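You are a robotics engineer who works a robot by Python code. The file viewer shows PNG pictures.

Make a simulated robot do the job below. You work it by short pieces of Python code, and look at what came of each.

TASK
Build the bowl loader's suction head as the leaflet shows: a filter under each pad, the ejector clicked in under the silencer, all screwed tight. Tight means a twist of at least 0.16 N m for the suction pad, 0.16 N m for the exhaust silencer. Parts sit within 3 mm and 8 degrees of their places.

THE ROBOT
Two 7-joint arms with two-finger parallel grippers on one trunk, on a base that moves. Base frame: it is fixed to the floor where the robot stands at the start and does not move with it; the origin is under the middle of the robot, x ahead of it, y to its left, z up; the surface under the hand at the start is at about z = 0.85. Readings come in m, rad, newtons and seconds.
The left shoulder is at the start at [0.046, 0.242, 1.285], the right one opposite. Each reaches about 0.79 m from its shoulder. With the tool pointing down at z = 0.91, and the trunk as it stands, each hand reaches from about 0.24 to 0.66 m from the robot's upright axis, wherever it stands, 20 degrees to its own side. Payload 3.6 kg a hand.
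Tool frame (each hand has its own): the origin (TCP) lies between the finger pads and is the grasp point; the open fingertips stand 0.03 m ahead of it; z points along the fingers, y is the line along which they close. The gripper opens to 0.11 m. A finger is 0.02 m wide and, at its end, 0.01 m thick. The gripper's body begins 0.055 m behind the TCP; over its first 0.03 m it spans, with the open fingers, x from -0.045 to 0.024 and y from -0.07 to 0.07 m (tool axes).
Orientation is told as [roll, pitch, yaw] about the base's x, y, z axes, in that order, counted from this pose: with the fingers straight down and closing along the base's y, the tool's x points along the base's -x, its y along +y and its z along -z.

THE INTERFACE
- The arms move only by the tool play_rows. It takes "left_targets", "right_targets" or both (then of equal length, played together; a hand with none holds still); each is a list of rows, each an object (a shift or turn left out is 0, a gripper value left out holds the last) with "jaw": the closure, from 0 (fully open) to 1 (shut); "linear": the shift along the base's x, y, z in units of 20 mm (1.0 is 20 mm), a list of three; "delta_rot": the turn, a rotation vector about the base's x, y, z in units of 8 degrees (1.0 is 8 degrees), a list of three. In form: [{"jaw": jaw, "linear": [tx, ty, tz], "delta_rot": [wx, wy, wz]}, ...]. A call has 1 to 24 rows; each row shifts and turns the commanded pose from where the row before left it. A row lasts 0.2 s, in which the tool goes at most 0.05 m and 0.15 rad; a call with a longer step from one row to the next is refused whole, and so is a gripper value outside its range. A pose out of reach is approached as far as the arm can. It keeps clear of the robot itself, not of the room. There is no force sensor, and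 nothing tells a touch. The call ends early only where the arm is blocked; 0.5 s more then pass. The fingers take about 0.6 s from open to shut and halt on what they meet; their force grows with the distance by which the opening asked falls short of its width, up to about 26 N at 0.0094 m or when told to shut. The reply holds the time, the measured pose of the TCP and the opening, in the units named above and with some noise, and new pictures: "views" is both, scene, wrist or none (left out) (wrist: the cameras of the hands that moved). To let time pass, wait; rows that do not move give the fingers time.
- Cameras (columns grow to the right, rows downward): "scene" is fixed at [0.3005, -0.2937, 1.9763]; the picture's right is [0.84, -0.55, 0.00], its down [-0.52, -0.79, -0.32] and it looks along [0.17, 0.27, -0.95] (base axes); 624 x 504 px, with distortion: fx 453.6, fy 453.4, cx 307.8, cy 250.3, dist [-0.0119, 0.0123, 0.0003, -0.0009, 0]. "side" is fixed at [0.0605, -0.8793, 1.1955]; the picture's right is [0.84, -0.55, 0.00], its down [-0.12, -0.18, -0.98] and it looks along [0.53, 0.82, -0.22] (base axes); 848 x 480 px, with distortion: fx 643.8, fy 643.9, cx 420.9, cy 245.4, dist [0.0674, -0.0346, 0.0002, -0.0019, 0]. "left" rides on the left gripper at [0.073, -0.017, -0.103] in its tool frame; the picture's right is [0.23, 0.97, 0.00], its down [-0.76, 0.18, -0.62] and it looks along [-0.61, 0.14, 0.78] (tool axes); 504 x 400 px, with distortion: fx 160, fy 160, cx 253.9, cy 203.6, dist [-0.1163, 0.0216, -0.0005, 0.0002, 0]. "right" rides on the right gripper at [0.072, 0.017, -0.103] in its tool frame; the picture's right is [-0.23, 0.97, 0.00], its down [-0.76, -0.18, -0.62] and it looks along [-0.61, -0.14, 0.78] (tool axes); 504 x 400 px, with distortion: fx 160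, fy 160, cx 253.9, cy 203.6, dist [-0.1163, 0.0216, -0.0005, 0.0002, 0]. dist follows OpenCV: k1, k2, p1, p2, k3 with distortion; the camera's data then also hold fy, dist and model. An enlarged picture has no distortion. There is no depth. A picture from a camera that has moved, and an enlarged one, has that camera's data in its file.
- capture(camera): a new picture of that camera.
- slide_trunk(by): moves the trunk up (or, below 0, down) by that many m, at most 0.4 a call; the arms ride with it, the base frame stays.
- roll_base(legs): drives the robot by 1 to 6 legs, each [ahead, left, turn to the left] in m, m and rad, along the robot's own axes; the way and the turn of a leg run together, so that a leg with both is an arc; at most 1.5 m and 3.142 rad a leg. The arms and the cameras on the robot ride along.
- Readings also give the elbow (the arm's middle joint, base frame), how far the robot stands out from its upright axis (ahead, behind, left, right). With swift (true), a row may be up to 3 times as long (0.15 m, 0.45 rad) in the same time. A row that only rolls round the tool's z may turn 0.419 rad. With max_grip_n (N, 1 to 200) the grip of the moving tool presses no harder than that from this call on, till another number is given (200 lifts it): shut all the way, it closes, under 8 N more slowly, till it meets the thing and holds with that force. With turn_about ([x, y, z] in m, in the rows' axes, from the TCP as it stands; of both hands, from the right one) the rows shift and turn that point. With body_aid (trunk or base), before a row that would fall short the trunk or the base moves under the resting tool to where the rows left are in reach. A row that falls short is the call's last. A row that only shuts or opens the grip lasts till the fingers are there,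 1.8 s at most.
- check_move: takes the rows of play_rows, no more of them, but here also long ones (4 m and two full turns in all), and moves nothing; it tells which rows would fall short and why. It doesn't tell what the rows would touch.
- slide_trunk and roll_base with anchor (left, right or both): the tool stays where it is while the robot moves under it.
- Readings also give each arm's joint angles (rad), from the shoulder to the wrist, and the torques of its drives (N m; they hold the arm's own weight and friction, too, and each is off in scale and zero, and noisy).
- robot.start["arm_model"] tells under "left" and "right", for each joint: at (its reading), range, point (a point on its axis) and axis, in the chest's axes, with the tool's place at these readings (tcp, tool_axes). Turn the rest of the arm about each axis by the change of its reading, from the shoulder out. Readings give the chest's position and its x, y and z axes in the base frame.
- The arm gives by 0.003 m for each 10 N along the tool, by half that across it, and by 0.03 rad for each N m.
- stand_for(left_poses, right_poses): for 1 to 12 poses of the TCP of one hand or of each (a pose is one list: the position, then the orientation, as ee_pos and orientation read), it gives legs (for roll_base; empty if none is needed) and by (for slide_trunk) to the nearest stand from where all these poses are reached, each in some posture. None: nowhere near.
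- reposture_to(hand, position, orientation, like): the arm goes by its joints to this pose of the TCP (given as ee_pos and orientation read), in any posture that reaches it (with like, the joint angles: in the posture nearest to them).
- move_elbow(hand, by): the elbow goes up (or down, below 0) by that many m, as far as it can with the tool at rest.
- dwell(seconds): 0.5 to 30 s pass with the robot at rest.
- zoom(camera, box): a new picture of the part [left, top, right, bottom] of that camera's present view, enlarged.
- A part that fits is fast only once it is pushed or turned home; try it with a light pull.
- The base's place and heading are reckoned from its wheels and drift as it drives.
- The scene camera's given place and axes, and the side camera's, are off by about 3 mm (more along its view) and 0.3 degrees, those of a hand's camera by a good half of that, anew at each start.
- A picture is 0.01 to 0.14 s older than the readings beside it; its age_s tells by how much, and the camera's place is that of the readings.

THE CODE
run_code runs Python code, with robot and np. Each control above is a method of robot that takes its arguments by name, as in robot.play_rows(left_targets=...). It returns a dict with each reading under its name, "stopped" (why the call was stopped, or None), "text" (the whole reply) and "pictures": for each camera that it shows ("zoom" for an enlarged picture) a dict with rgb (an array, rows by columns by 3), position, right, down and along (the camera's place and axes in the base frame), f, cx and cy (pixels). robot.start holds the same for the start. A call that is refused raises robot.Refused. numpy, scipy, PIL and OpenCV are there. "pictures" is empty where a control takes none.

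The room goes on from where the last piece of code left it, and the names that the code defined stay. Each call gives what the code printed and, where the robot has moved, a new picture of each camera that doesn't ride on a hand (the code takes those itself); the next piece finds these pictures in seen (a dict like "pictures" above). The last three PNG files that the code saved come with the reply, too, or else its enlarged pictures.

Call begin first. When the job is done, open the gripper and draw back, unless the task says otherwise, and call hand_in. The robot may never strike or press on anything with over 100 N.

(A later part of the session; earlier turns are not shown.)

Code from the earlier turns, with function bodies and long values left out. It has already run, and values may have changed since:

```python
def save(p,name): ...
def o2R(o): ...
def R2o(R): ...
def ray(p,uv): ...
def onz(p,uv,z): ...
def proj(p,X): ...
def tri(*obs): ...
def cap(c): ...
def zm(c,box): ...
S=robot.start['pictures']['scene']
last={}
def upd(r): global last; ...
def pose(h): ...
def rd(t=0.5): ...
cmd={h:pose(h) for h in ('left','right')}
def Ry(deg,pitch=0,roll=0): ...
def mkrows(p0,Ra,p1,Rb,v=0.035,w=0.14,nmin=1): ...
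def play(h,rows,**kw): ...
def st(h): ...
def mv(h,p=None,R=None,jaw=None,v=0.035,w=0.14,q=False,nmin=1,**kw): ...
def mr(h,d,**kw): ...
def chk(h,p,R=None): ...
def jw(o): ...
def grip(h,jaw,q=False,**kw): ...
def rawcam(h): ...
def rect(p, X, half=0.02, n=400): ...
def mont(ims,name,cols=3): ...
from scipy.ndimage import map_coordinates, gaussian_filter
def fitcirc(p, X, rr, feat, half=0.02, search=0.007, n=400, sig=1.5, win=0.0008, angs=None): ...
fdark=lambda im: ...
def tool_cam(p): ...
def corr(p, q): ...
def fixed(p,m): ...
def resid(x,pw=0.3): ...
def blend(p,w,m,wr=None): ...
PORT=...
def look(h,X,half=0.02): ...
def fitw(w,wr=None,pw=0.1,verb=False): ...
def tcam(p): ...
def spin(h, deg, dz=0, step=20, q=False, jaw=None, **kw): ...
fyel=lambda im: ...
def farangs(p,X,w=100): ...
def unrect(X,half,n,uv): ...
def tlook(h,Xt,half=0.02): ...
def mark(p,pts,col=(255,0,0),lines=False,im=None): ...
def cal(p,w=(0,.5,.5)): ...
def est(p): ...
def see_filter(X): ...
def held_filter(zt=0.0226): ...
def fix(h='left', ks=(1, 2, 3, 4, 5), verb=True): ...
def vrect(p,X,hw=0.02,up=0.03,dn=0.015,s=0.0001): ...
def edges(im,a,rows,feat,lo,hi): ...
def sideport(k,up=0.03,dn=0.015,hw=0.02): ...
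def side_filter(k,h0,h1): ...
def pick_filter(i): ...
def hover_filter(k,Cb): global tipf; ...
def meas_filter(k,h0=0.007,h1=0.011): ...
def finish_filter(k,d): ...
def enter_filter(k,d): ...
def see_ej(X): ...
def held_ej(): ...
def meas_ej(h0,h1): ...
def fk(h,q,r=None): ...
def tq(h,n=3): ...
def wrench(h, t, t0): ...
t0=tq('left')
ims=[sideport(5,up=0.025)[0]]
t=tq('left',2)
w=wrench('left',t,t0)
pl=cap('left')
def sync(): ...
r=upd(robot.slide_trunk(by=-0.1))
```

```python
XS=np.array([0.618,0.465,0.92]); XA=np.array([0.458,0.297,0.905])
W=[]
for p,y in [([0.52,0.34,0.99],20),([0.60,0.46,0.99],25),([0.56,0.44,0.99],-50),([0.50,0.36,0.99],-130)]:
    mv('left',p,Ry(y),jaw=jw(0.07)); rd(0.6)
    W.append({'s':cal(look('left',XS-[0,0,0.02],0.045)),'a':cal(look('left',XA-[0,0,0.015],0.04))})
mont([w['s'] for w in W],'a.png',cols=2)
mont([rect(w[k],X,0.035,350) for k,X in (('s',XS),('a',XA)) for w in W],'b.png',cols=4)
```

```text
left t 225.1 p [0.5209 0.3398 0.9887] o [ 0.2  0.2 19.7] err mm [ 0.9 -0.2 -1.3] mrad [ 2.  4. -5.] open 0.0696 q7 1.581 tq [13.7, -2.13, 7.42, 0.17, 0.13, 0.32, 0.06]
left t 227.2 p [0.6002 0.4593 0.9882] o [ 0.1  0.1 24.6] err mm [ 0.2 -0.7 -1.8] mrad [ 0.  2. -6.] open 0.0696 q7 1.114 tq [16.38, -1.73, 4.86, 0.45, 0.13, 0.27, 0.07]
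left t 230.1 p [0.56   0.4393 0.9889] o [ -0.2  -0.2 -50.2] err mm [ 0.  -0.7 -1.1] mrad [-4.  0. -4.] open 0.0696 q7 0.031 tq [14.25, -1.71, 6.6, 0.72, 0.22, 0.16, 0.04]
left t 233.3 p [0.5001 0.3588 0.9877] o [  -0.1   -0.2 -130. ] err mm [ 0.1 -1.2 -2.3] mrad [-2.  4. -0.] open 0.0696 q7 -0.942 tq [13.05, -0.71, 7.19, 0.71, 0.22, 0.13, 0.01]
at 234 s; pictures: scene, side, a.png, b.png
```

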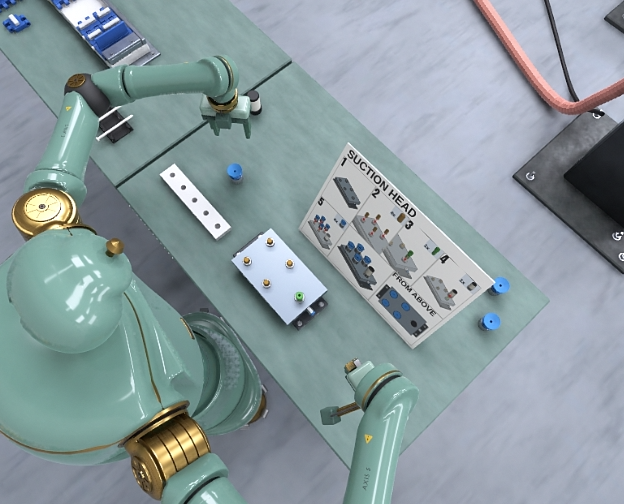

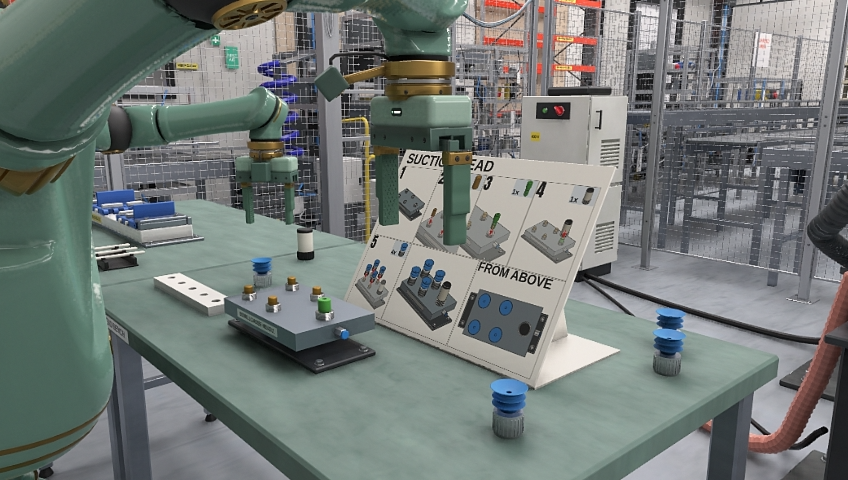

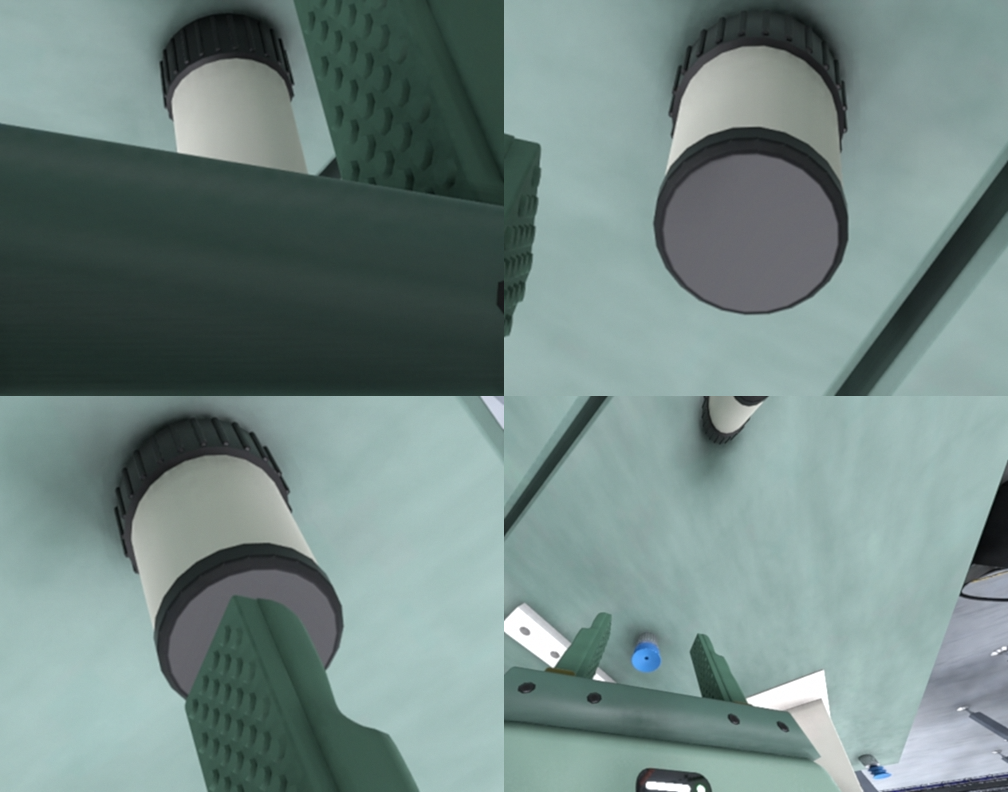

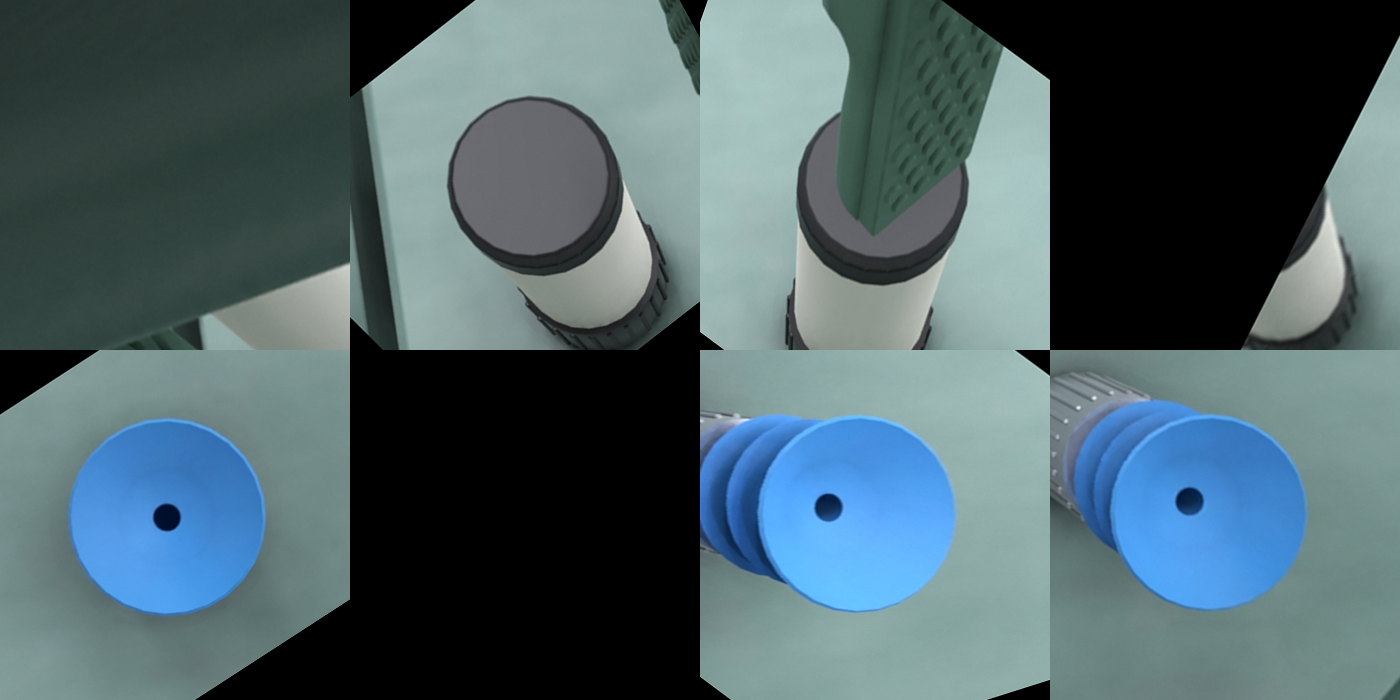

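```python
for p,y in [([0.58,0.46,0.98],-130),([0.615,0.465,0.98],-50),([0.618,0.464,0.965],25)]:
    mv('left',p,Ry(y)); rd(0.6)
    W.append({'s':cal(look('left',XS-[0,0,0.01],0.035))})
fblue=lambda im:-(im[...,2]-im[...,0])
obs=[];ims=[]
for j in (1,4,5,6):
    p=W[j]['s']; C,r,res,im=fitcirc(p,XS,(0.0145,0.0165),lambda im:-np.minimum(im.mean(2),130),half=0.03,search=0.005); print(C,r,res); obs.append((p,proj(p,C)[0])); ims.append(im)
XS,e=tri(*obs); print('sil',XS,e)
obs=[]
for j in (0,2,3):
    p=W[j]['a']; C,r,res,im=fitcirc(p,XA,(0.0185,0.021),fblue,half=0.03,search=0.006,angs=None if j==0 else farangs(p,XA,85)); print(C,r,res); obs.append((p,proj(p,C)[0])); ims.append(im)
XA,e=tri(*obs); print('padA',XA,e)
mont(ims,'a.png',cols=4)
z2=look('side',XS-[0,0,0.04],0.05); i1=vrect(z2,XS+[0.004,-0.0015,-0.005],0.03,0.01,0.085)[0]
z2=look('side',XA-[0,0,0.04],0.05); i2=vrect(z2,XA+[0.004,-0.0015,-0.005],0.03,0.01,0.085)[0]
mont([i1,i2],'b.png')
```

```text
left t 235.1 p [0.5833 0.4605 0.9786] o [  -0.2   -0.5 -129.9] err mm [ 3.3  0.5 -1.4] mrad [-5.  8.  1.] open 0.0696 q7 -1.456 tq [15.39, 0.3, 5.5, 2.15, 0.12, 0.28, 0.09]
left t 238.3 p [0.6173 0.4641 0.9787] o [ -0.1  -0.3 -50. ] err mm [ 2.3 -0.9 -1.3] mrad [-5. -2. -0.] open 0.0696 q7 -0.272 tq [16.66, -0.91, 3.86, 1.76, 0.2, 0.27, 0.07]
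left t 241.2 p [0.6199 0.4631 0.9628] o [ 0.1  0.2 25.3] err mm [ 1.9 -0.9 -2.2] mrad [-0.  3.  5.] open 0.0696 q7 0.974 tq [17.35, -1.73, 3.98, 0.72, 0.15, 0.16, -0.02]
[0.6174 0.4639 0.92  ] 0.01542802069616286 3.602548505299303e-05
[0.6177 0.4635 0.92  ] 0.0154604016273304 3.0545620632184974e-05
[0.6179 0.462  0.92  ] 0.01555090385708182 3.658237421453734e-05
[0.617  0.4624 0.92  ] 0.01537129333622666 2.5771297408749657e-05
sil [0.6175 0.463  0.9202] [0.9, 0.64, 0.96, 0.74]
[0.4596 0.2986 0.905 ] 0.019696970799744525 3.380692103691984e-05
[0.4602 0.3006 0.905 ] 0.019713541823337597 1.9884263836378578e-05
[0.4605 0.3002 0.905 ] 0.01955047692835759 2.808383979104576e-05
padA [0.4597 0.2986 0.9028] [0.07, 0.13, 0.1]
at 242 s; pictures: scene, side, a.png, b.png
```

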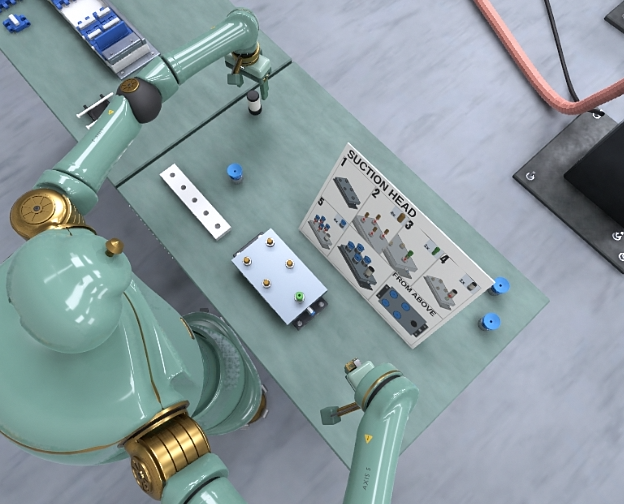

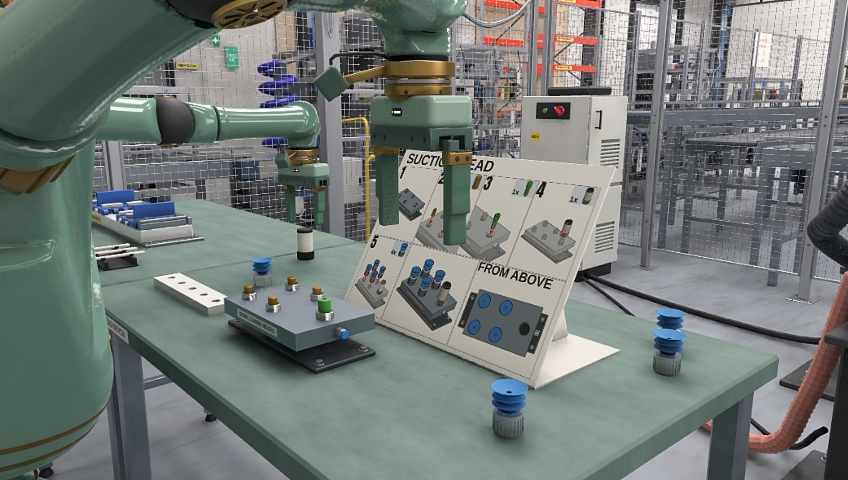

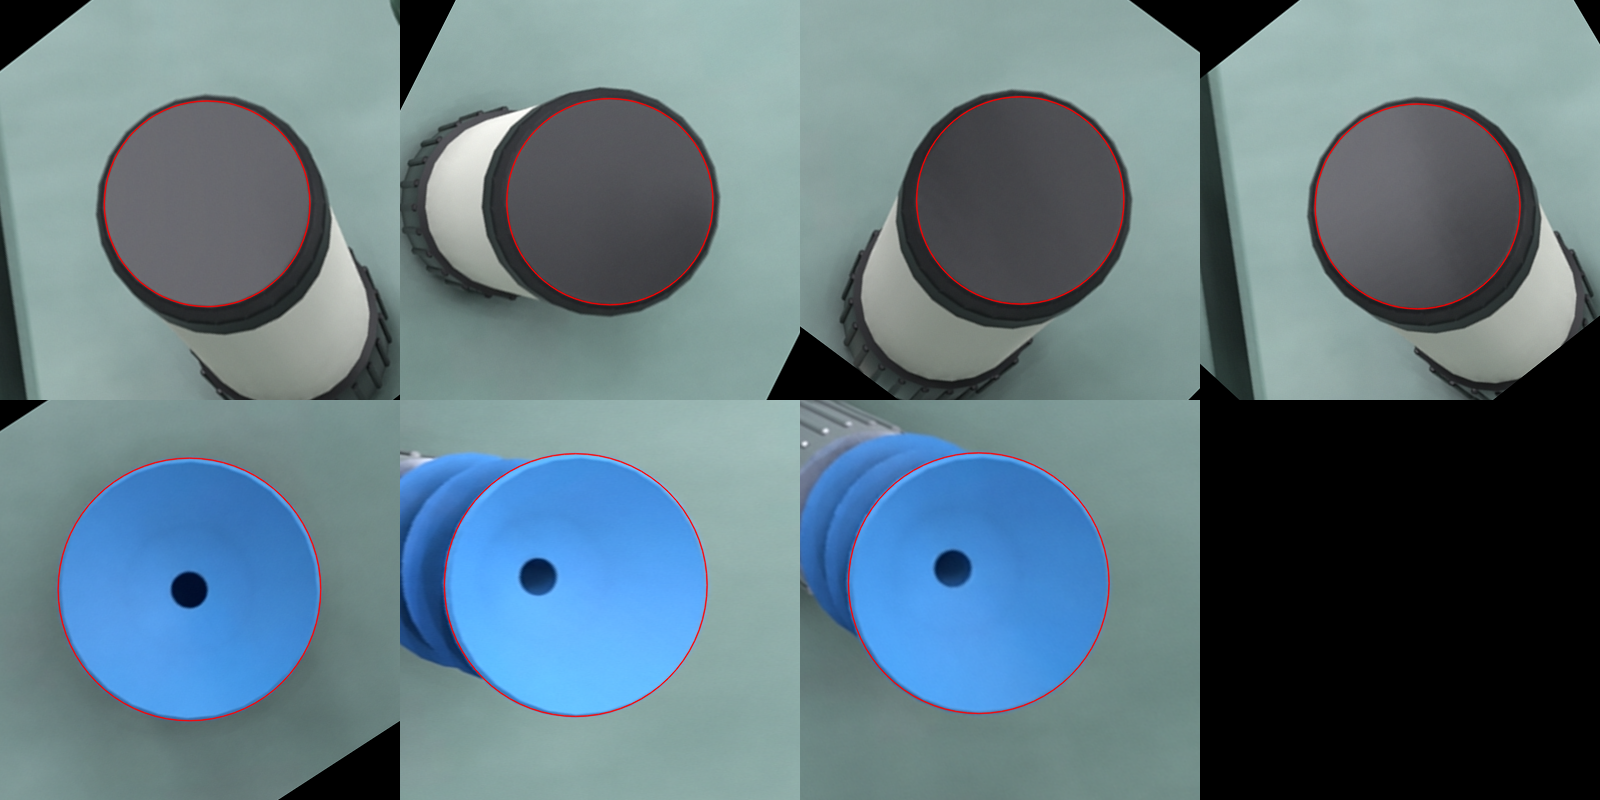

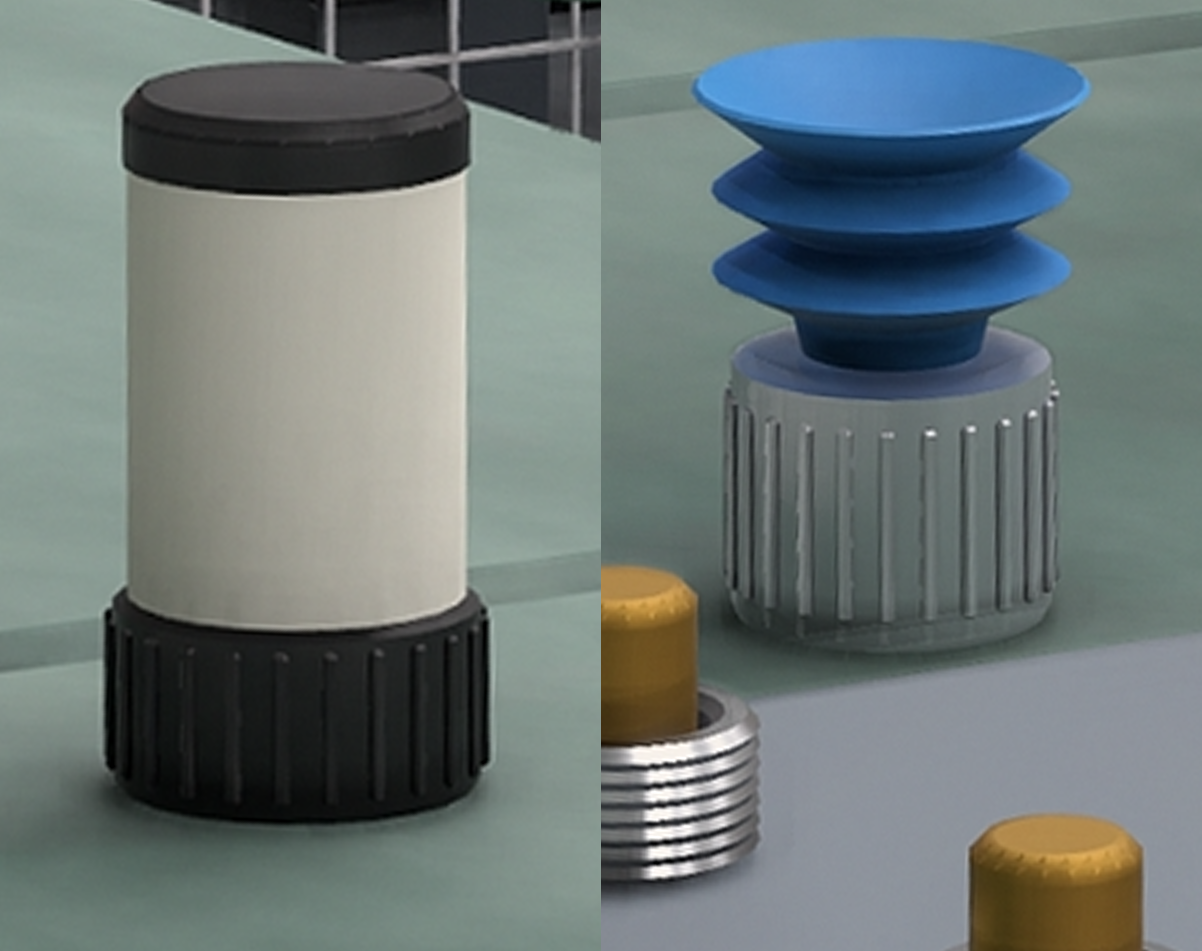

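```python
fsil=lambda im:-np.minimum(im.mean(2),130)
def see_sil(X):
    p=cal(look('left',X,0.028)); P,R=est(p)
    C,r,res,im=fitcirc(p,X,(0.0148,0.0162),fsil,half=0.03,search=0.005)
    print('sil',C,'r',round(r*1000,2),round(res*1000,2),'tcp',P,'off mm',np.round((C-P)*1000,2))
    return C,P,p,im
C,P,p,im=see_sil(XS)
mr('left',[(C-P)[0]*.7,(C-P)[1]*.7,0.925-P[2]],jaw=jw(0.055),v=0.01); rd(0.5)
C,P,p,im=see_sil(XS)
mr('left',[(C-P)[0]*.7,(C-P)[1]*.7,0.912-P[2]],v=0.01); rd(0.5)
C,P,p,im=see_sil(XS); mont([p,im],'a.png')
```

```text
sil [0.617  0.4623 0.9202] r 15.37 0.04 tcp [0.6195 0.4634 0.9632] off mm [ -2.47  -1.09 -42.98]
left t 243.0 p [0.6165 0.464  0.9273] o [-0.   0.2 25. ] err mm [0.2 0.8 0.5] mrad [-2.  4. -0.] open 0.0544 q7 0.92 tq [16.77, -0.54, 3.82, 0.84, 0.17, 0.3, -0.01]
sil [0.6177 0.4629 0.9202] r 15.5 0.05 tcp [0.6168 0.4642 0.9265] off mm [ 0.95 -1.33 -6.31]
left t 244.2 p [0.6169 0.4606 0.9114] o [-0.1  0.1 25.1] err mm [-0.  -1.7 -1. ] mrad [-2.  1.  2.] open 0.0544 q7 0.892 tq [16.74, -1.0, 3.52, 0.57, 0.09, 0.27, 0.01]
sil [0.6165 0.4628 0.9202] r 15.4 0.06 tcp [0.6169 0.4613 0.9117] off mm [-0.34  1.56  8.46]
at 245 s; pictures: scene, side, a.png
```

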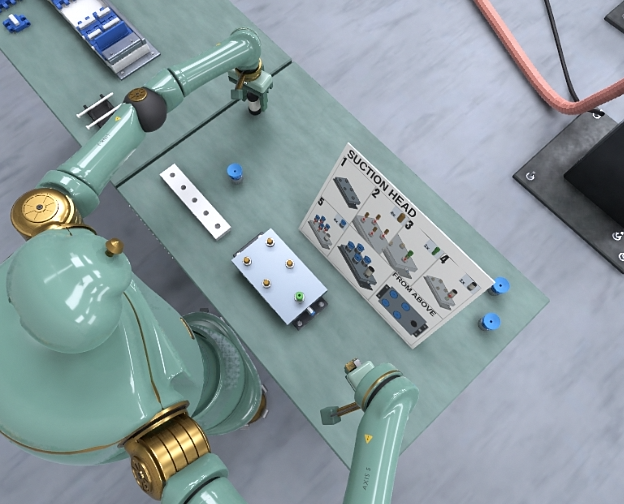

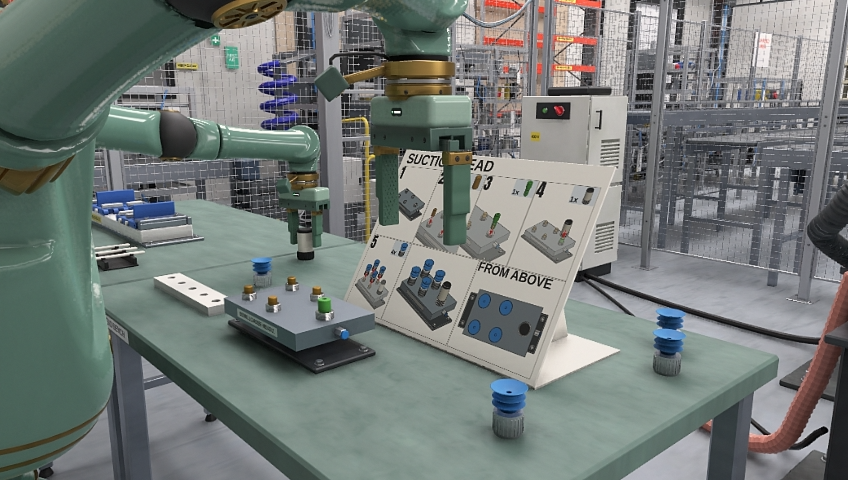

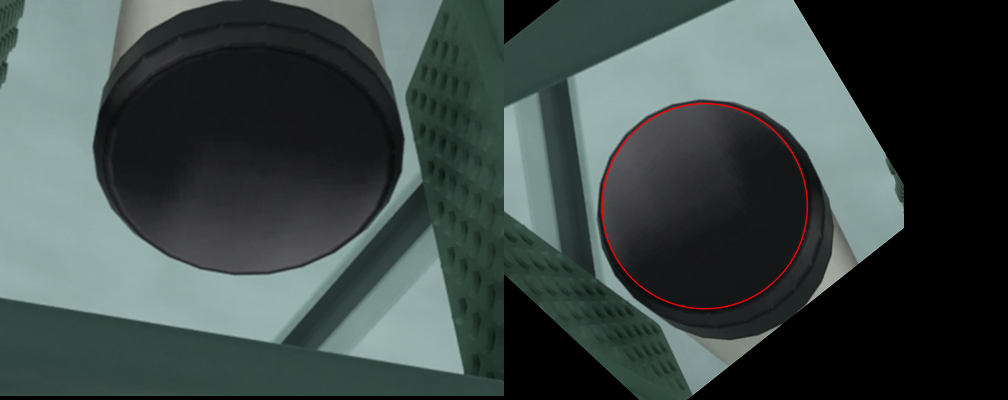

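```python
mr('left',[-0.0004,0.0012,0]); rd(0.5); C,P,p,im=see_sil(XS)
grip('left',1.0,max_grip_n=10); grip('left',1.0,max_grip_n=200); rd(0.5)
C,P,p,im=see_sil(XS); zt_s=P[2]-XS[2]
mr('left',[0,0,0.02],v=0.008,q=True); mv('left',[0.58,0.43,1.02],q=True); mv('left',[0.44,0.2,1.04]); rd(0.5)
def held_sil():
    t=tcam(tlook('left',[0,0,zt_s],0.028))
    C,r,res,im=fitcirc(t,np.array([0,0,zt_s]),(0.0148,0.0162),fsil,half=0.03,search=0.004)
    print('held sil top',C*1000,round(r*1000,2),round(res*1000,2)); return C,im
Cs,im=held_sil(); p=tlook('left',[0,0,0.025],0.045); mont([p,im],'a.png')
r=upd(robot.slide_trunk(by=0.1)); sync(); st('left'); st('right')
```

```text
left t 245.1 p [0.6168 0.463  0.9114] o [-0.1  0.2 25. ] err mm [ 0.3 -0.5 -1. ] mrad [-2.  2.  1.] open 0.0544 q7 0.885 tq [17.03, -0.59, 3.77, 0.85, 0.21, 0.22, 0.01]
sil [0.6173 0.4632 0.9202] r 15.44 0.04 tcp [0.6168 0.4635 0.9114] off mm [ 0.48 -0.26  8.81]
left t 247.0 p [0.6171 0.4621 0.9112] o [ 0.2 -0.1 25.1] err mm [ 0.6 -1.4 -1.2] mrad [ 4. -0.  2.] open 0.0339 q7 0.894 tq [17.16, -1.25, 3.63, 0.53, 0.14, 0.24, -0.01]
left t 247.7 p [0.6167 0.4625 0.9115] o [ 0.  -0.1 25. ] err mm [ 0.2 -1.  -0.9] mrad [ 1. -2.  1.] open 0.0334 q7 0.897 tq [17.54, -1.04, 3.53, 0.85, 0.12, 0.16, 0.07]
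sil [0.6177 0.463  0.9202] r 15.55 0.05 tcp [0.6169 0.4629 0.912 ] off mm [0.86 0.07 8.19]
left t 252.3 p [0.4393 0.2005 1.0403] o [ 0.1 -0.1 25. ] err mm [-0.7  0.5  0.3] mrad [ 3. -1.  1.] open 0.0334 q7 2.253 tq [12.44, -2.85, 7.1, -1.03, 0.28, 0.3, 0.0]
held sil top [-0.9071 -0.3156 -8.1919] 15.56 0.04
left t 254.6 p [0.4401 0.1997 1.1372] o [-0.1 -0.2 25. ] err mm [0. 0. 0.] mrad [ 0. -3. -0.] open 0.0334 q7 2.063 tq [13.92, -3.81, 7.24, -1.72, 0.26, 0.15, 0.02]
right t 254.6 p [ 0.3997 -0.3511  1.1986] o [-0.2  0.  -0.3] err mm [0. 0. 0.] mrad [-4.  0. -0.] open 0.1098 q7 -3.009 tq [7.3, -5.71, 9.09, -4.13, -0.02, 0.06, -0.05]
at 255 s; pictures: scene, side, a.png
```

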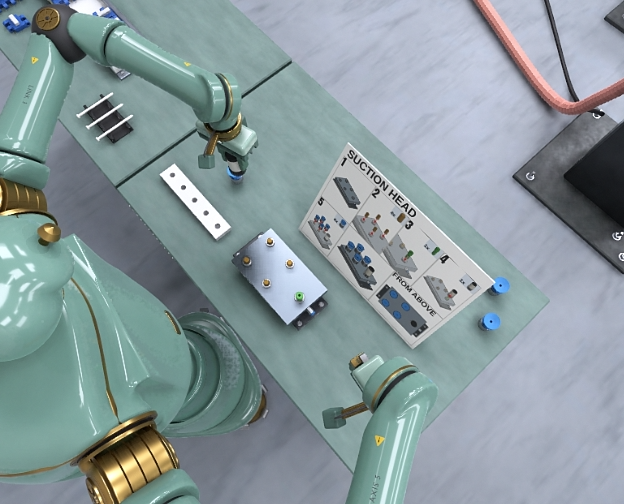

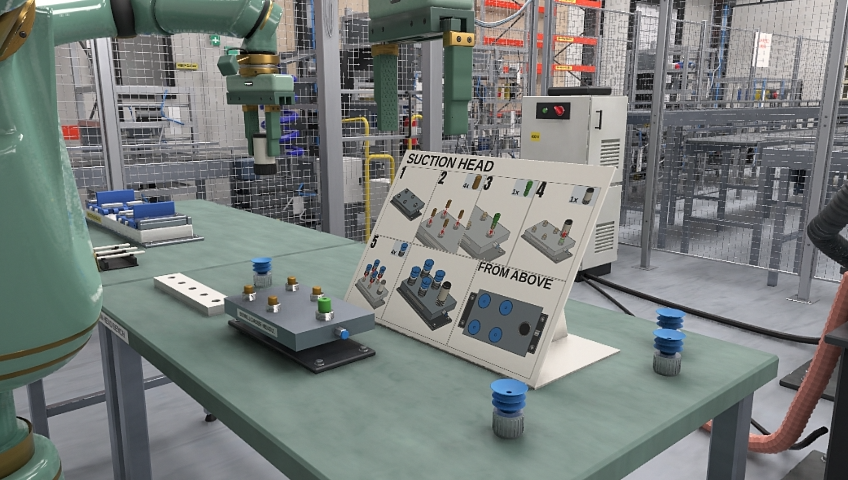

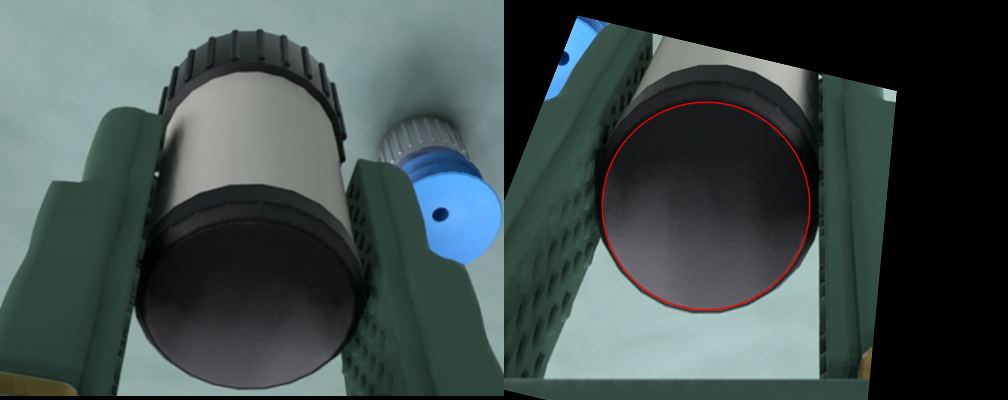

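```python
tips=np.array([-0.0006,-0.0004,0.0605])
mv('left',[0.42,0.0,1.06],Ry(8),q=True)
T=PORT[5]-(cmd['left'][1]@tips)*[1,1,0]
mv('left',[T[0],T[1],1.03],q=True); mv('left',[T[0],T[1],1.0],v=0.01); rd(0.5)
def meas_sil(h0,h1,up=0.06):
    try: P,R=fix(ks=(1,2,3,4))
    except Exception as ex: print('nofix'); P,R=est(cal(look('left',PORT[5])))
    d=P+R@tips-PORT[5]
    im,a,b,e=sideport(5,up=up,hw=0.03); rows=np.where((b>h0)&(b<h1))[0]
    l,r=edges(im,a,rows,lambda im:-np.minimum(im.mean(2),100),(-0.023,-0.015),(0.015,0.023)); s=(l+r)/2
    ty=R[:2,1]; dd=np.linalg.solve(np.array([ty,e[:2]]),[ty@d[:2],s])
    print('side',round(s*1000,2),round((r-l)*1000,1),'tip-port hand',np.round(d*1000,2),'with side',np.round(dd*1000,2)); return np.r_[(d[:2]+dd)/2,d[2]],im
d,im=meas_sil(0.029,0.038); p=look('left',PORT[5],0.03); mont([im,p],'a.png')
```

```text
left t 258.6 p [ 0.4136 -0.0825  1.003 ] o [-0.1  0.   7.8] err mm [-0.2  1.8  3. ] mrad [-2. -0. -4.] open 0.0334 q7 2.058 tq [14.6, -2.24, 6.61, -0.15, 0.11, 0.3, 0.08]
fix [3] shift [-0.07  0.14  0.06  0.3   0.11  0.09] rms 0.01 P [ 0.4139 -0.0819  1.0025]
side -0.95 38.3 tip-port hand [ 0.23  2.22 26.74] with side [-0.06  2.18]
at 259 s; pictures: scene, side, a.png
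```

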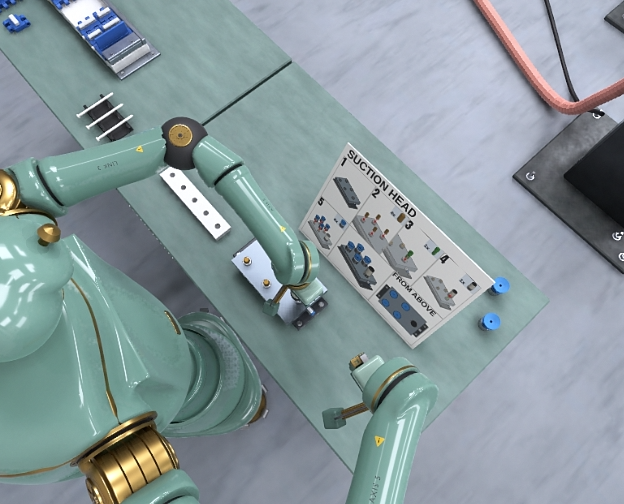

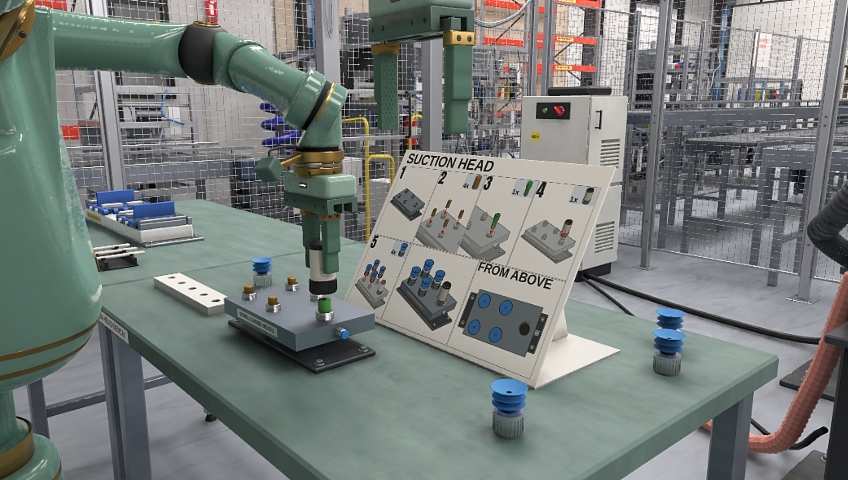

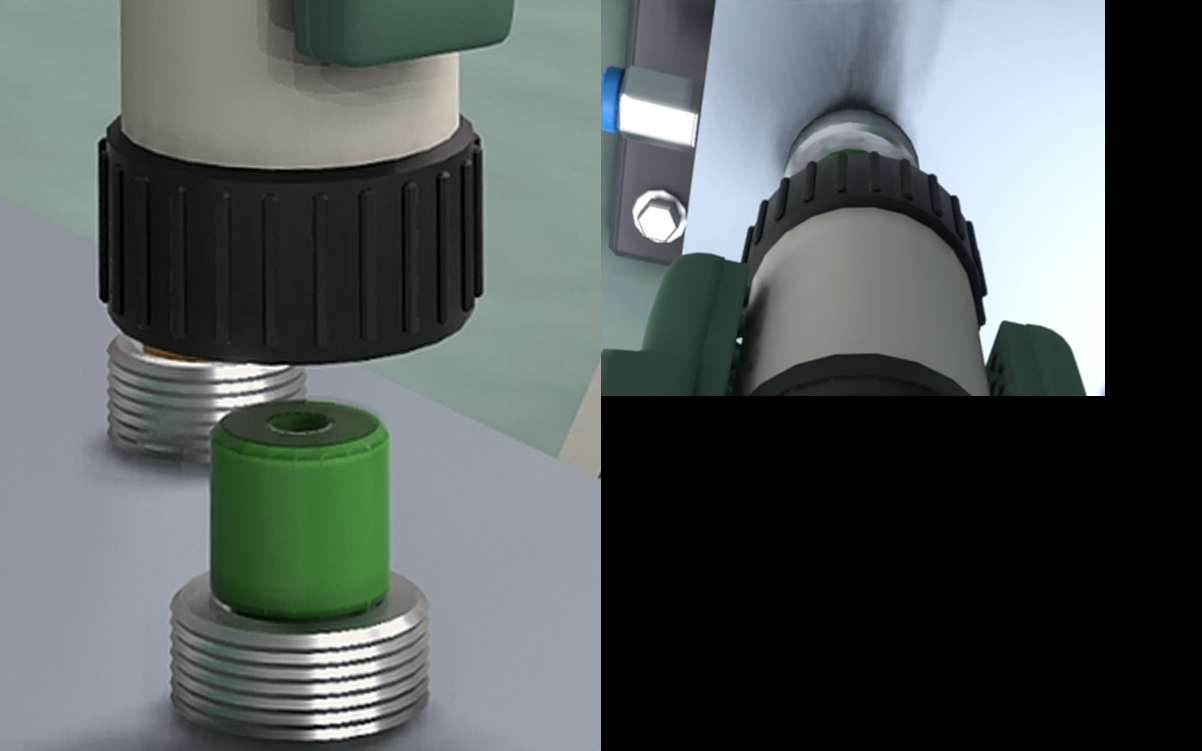

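```python
tips[2]=0.0595
mr('left',[-0.0001,-0.002,-0.005],v=0.003); rd(0.5); d,im0=meas_sil(0.025,0.034)
mr('left',[-d[0]*.6,-d[1]*.6,0.003-d[2]],v=0.003); t0=tq('left'); d,im1=meas_sil(0.006,0.015)
mont([im0,im1],'a.png')
```

```text
left t 259.9 p [ 0.4147 -0.0849  0.9973] o [-0.2  0.   7.9] err mm [1.  1.4 2.3] mrad [-3. -0. -2.] open 0.0334 q7 2.049 tq [14.23, -2.22, 6.48, -0.13, 0.11, 0.32, 0.09]
fix [1, 2, 3] shift [ 0.5   0.1   0.26  0.16 -1.09 -0.9 ] rms 0.07 P [ 0.4143 -0.0846  0.9967]
side 0.7 38.4 tip-port hand [ 0.68 -0.46 21.96] with side [ 0.55 -0.48]
left t 262.2 p [ 0.4127 -0.0843  0.9796] o [-0.2  0.   7.9] err mm [-0.6  1.7  3.6] mrad [-3. -0. -2.] open 0.0334 q7 2.037 tq [15.1, -2.58, 6.77, -0.23, 0.21, 0.2, 0.03]
fix [1, 2, 3] shift [-0.14 -0.23  0.16 -0.13 -0.39 -0.25] rms 0.06 P [ 0.414  -0.0847  0.9778]
side 0.35 38.3 tip-port hand [ 0.3  -0.58  3.1 ] with side [ 0.11 -0.6 ]
at 264 s; pictures: scene, side, a.png
```

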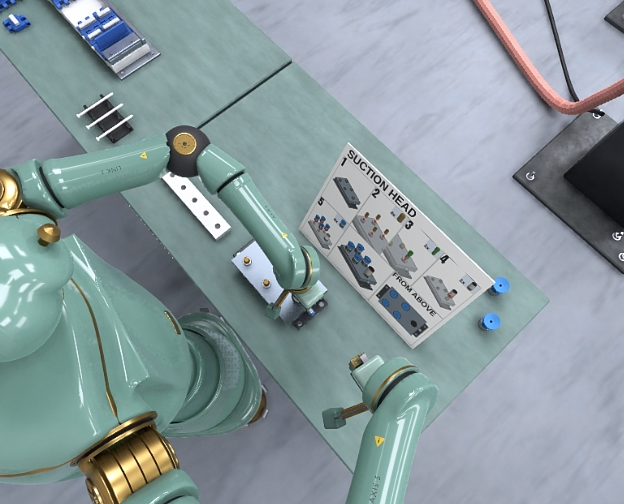

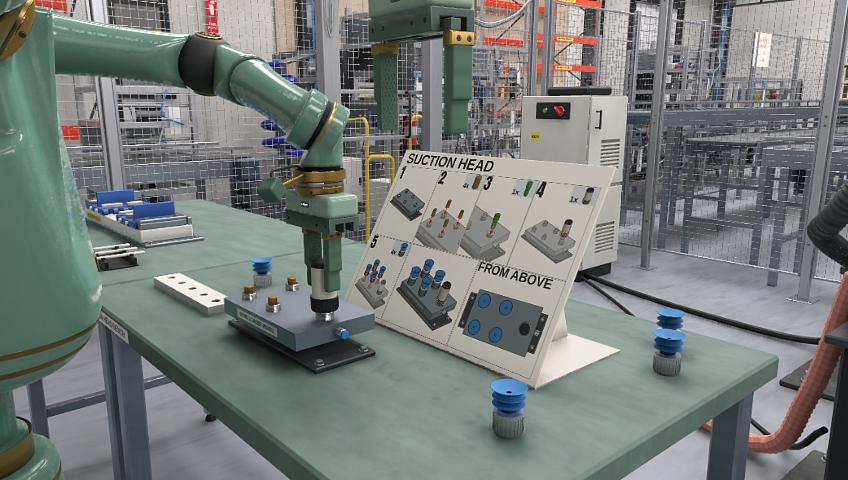

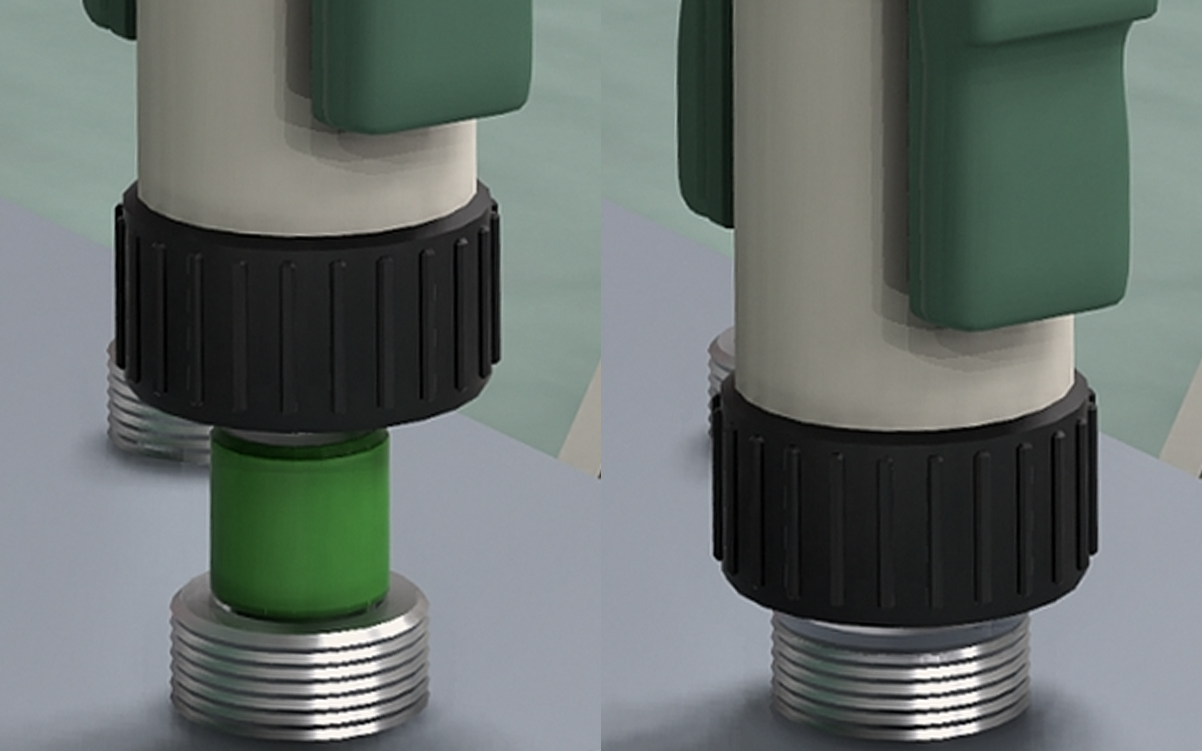

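```python
def sil_h():
    im,a,b,e=sideport(5,up=0.03,hw=0.03); cols=np.where(abs(a+0.001)<0.002)[0]
    f=gaussian_filter(im[:,cols].astype(float).mean((1,2)),1); g=np.gradient(f)
    lo=np.where((b<0.004)&(b>-0.0148))[0]
    dark=f<45; i=np.where(dark)[0]
    # lower edge of the black nut, front centre
    j=i[0]
    while j+1<len(f) and f[j+1]<45: j+=1
    return (b[j]+0.0055)*1000,im
print(sil_h()[0]); ims=[]
mr('left',[-0.0001,0.0004,0],q=True)
for i in range(9):
    mr('left',[0,0,-0.0015],v=0.0008,q=True); t=tq('left',2); w=wrench('left',t,t0); h_,im=sil_h(); ims.append(im)
    print('cmd z',round(cmd['left'][0][2],4),'p',pose('left')[0],'W',np.round(w,2),'h',round(h_,2))
    if w[2]<-4: break
mont(ims[-4:],'a.png',cols=2)
```

```text
2.8000000000002
cmd z 0.9745 p [ 0.4122 -0.0854  0.9755] W [ 0.15  0.31  0.06 -0.06  0.06 -0.03] h 0.3
cmd z 0.973 p [ 0.4133 -0.086   0.9753] W [-0.01  0.21  0.15 -0.02  0.01 -0.02] h -0.3
cmd z 0.9715 p [ 0.4129 -0.0852  0.9752] W [-0.06 -0.3  -0.08  0.05 -0.01  0.  ] h -1.4
cmd z 0.97 p [ 0.4121 -0.085   0.9729] W [ 0.27 -1.2   0.17  0.05  0.08 -0.02] h -3.2
cmd z 0.9685 p [ 0.4128 -0.086   0.9702] W [-0.84 -2.72 -0.47 -0.08  0.05 -0.01] h -4.4
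cmd z 0.967 p [ 0.4146 -0.0847  0.9708] W [-2.75 -0.43 -1.71 -0.05  0.05 -0.05] h -6.0
cmd z 0.9655 p [ 0.4146 -0.0848  0.9708] W [-0.94 -2.96 -4.32 -0.11 -0.06 -0.02] h -6.0
at 276 s; pictures: scene, side, a.png
```

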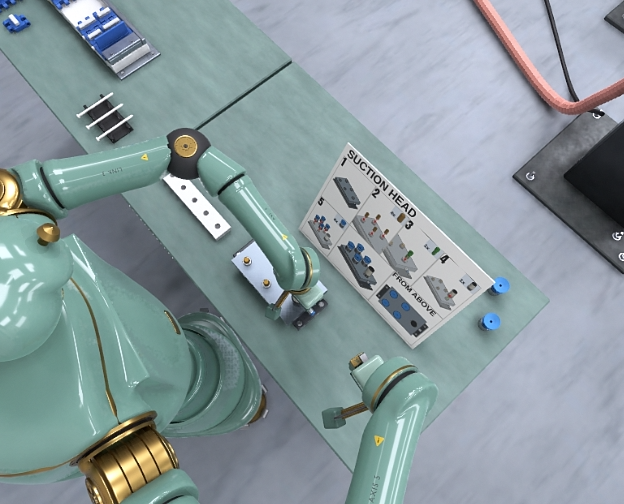

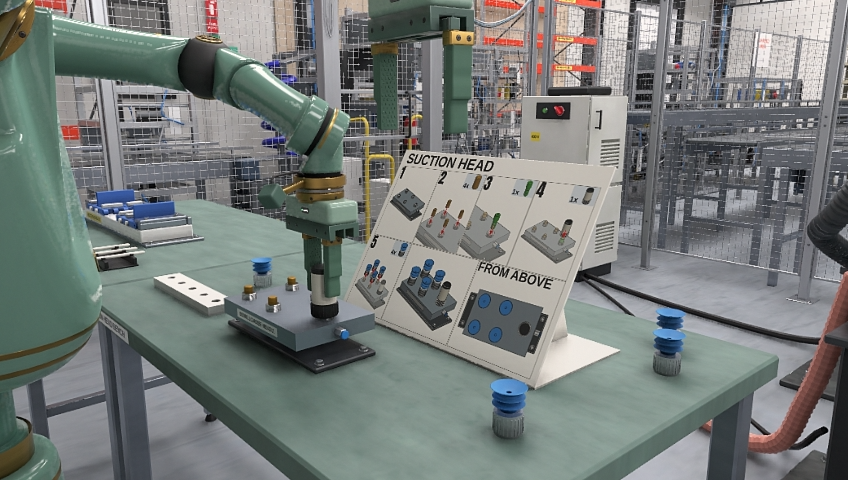

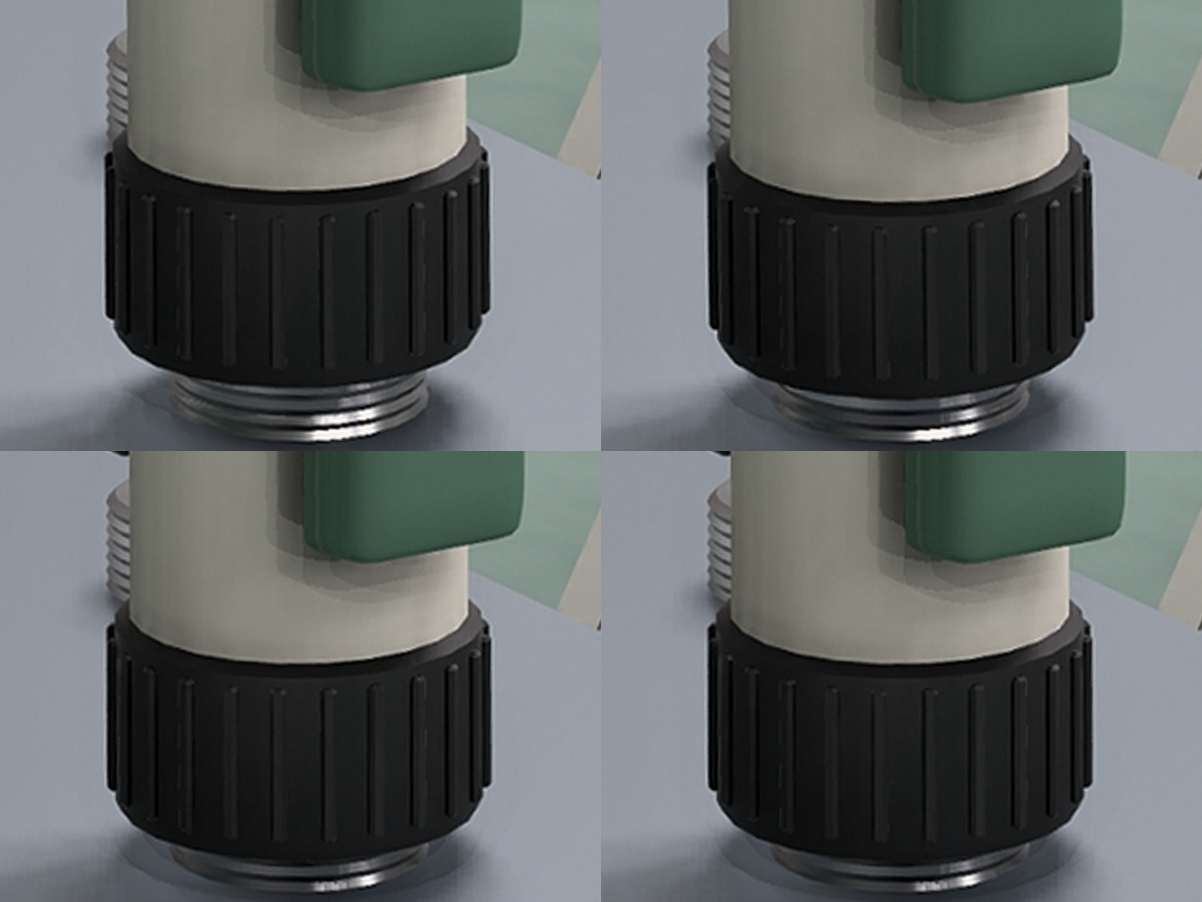

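```python
def sil_h():
    im,a,b,e=sideport(5,up=0.03,hw=0.03); cols=np.where(abs(a)<0.002)[0]
    f=gaussian_filter(im[:,cols].astype(float).mean((1,2)),1); g=np.gradient(f)
    lo=np.where((b<0.0105)&(b>0.001))[0]; j=lo[np.argmin(g[lo])]
    return round(b[j]*1000,2),im
mr('left',[0.0001,0.0003,0],q=True)
print(sil_h()[0]); ims=[]
for i in range(9):
    spin('left',-30,dz=-0.0015*30/360,step=10,q=True); t7a=last['left_joint torques'][6]; t=tq('left',2); w=wrench('left',t,t0); h_,im=sil_h(); ims.append(im)
    print('yaw',round(np.degrees(last['left_orientation'][2])),'q7',last['left_joint angles'][6],'t7',t7a,round(t[6],3),'p',pose('left')[0],'W',np.round(w,2),'h',h_)
    if abs(t[6]-t0[6])>0.2 or last['left_joint angles'][6]<-2.4: break
mont(ims[::2],'a.png',cols=2)
```

```text
8.8
yaw -22 q7 1.531 t7 -0.01 0.005 p [ 0.4147 -0.0846  0.9707] W [-1.38 -4.08 -3.51  0.09 -0.18 -0.04] h 8.7
yaw -52 q7 1.03 t7 -0.02 0.005 p [ 0.4147 -0.0844  0.9705] W [-5.63 -1.69 -2.95 -0.06 -0.54 -0.05] h 8.5
yaw -82 q7 0.524 t7 -0.02 0.0 p [ 0.415  -0.0842  0.9704] W [-6.   -1.67 -2.06 -0.05 -0.69 -0.05] h 8.4
yaw -112 q7 0.012 t7 -0.05 0.015 p [ 0.4136 -0.0849  0.9679] W [-8.69 -3.28 -2.77  0.01 -1.06 -0.04] h 8.3
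yaw -142 q7 -0.496 t7 0.02 0.05 p [ 0.4138 -0.0851  0.9678] W [-8.66 -3.06 -1.76 -0.16 -0.82 -0.  ] h 8.1
yaw -172 q7 -1.011 t7 -0.05 0.0 p [ 0.4139 -0.0852  0.9676] W [-11.66   1.12   0.89   0.05  -1.16  -0.05] h 8.0
yaw 158 q7 -1.518 t7 -0.02 0.005 p [ 0.4138 -0.0851  0.9697] W [-12.22   1.19   1.01  -0.    -1.28  -0.05] h 7.9
yaw 128 q7 -2.035 t7 0.0 0.06 p [ 0.4136 -0.0852  0.9696] W [-12.9    2.79   1.53  -0.22  -1.72   0.01] h 7.8
yaw 98 q7 -2.557 t7 -0.02 0.02 p [ 0.4134 -0.0853  0.9695] W [-10.93   2.32   0.9   -0.18  -1.65  -0.03] h 7.7
at 293 s; pictures: scene, side, a.png
```

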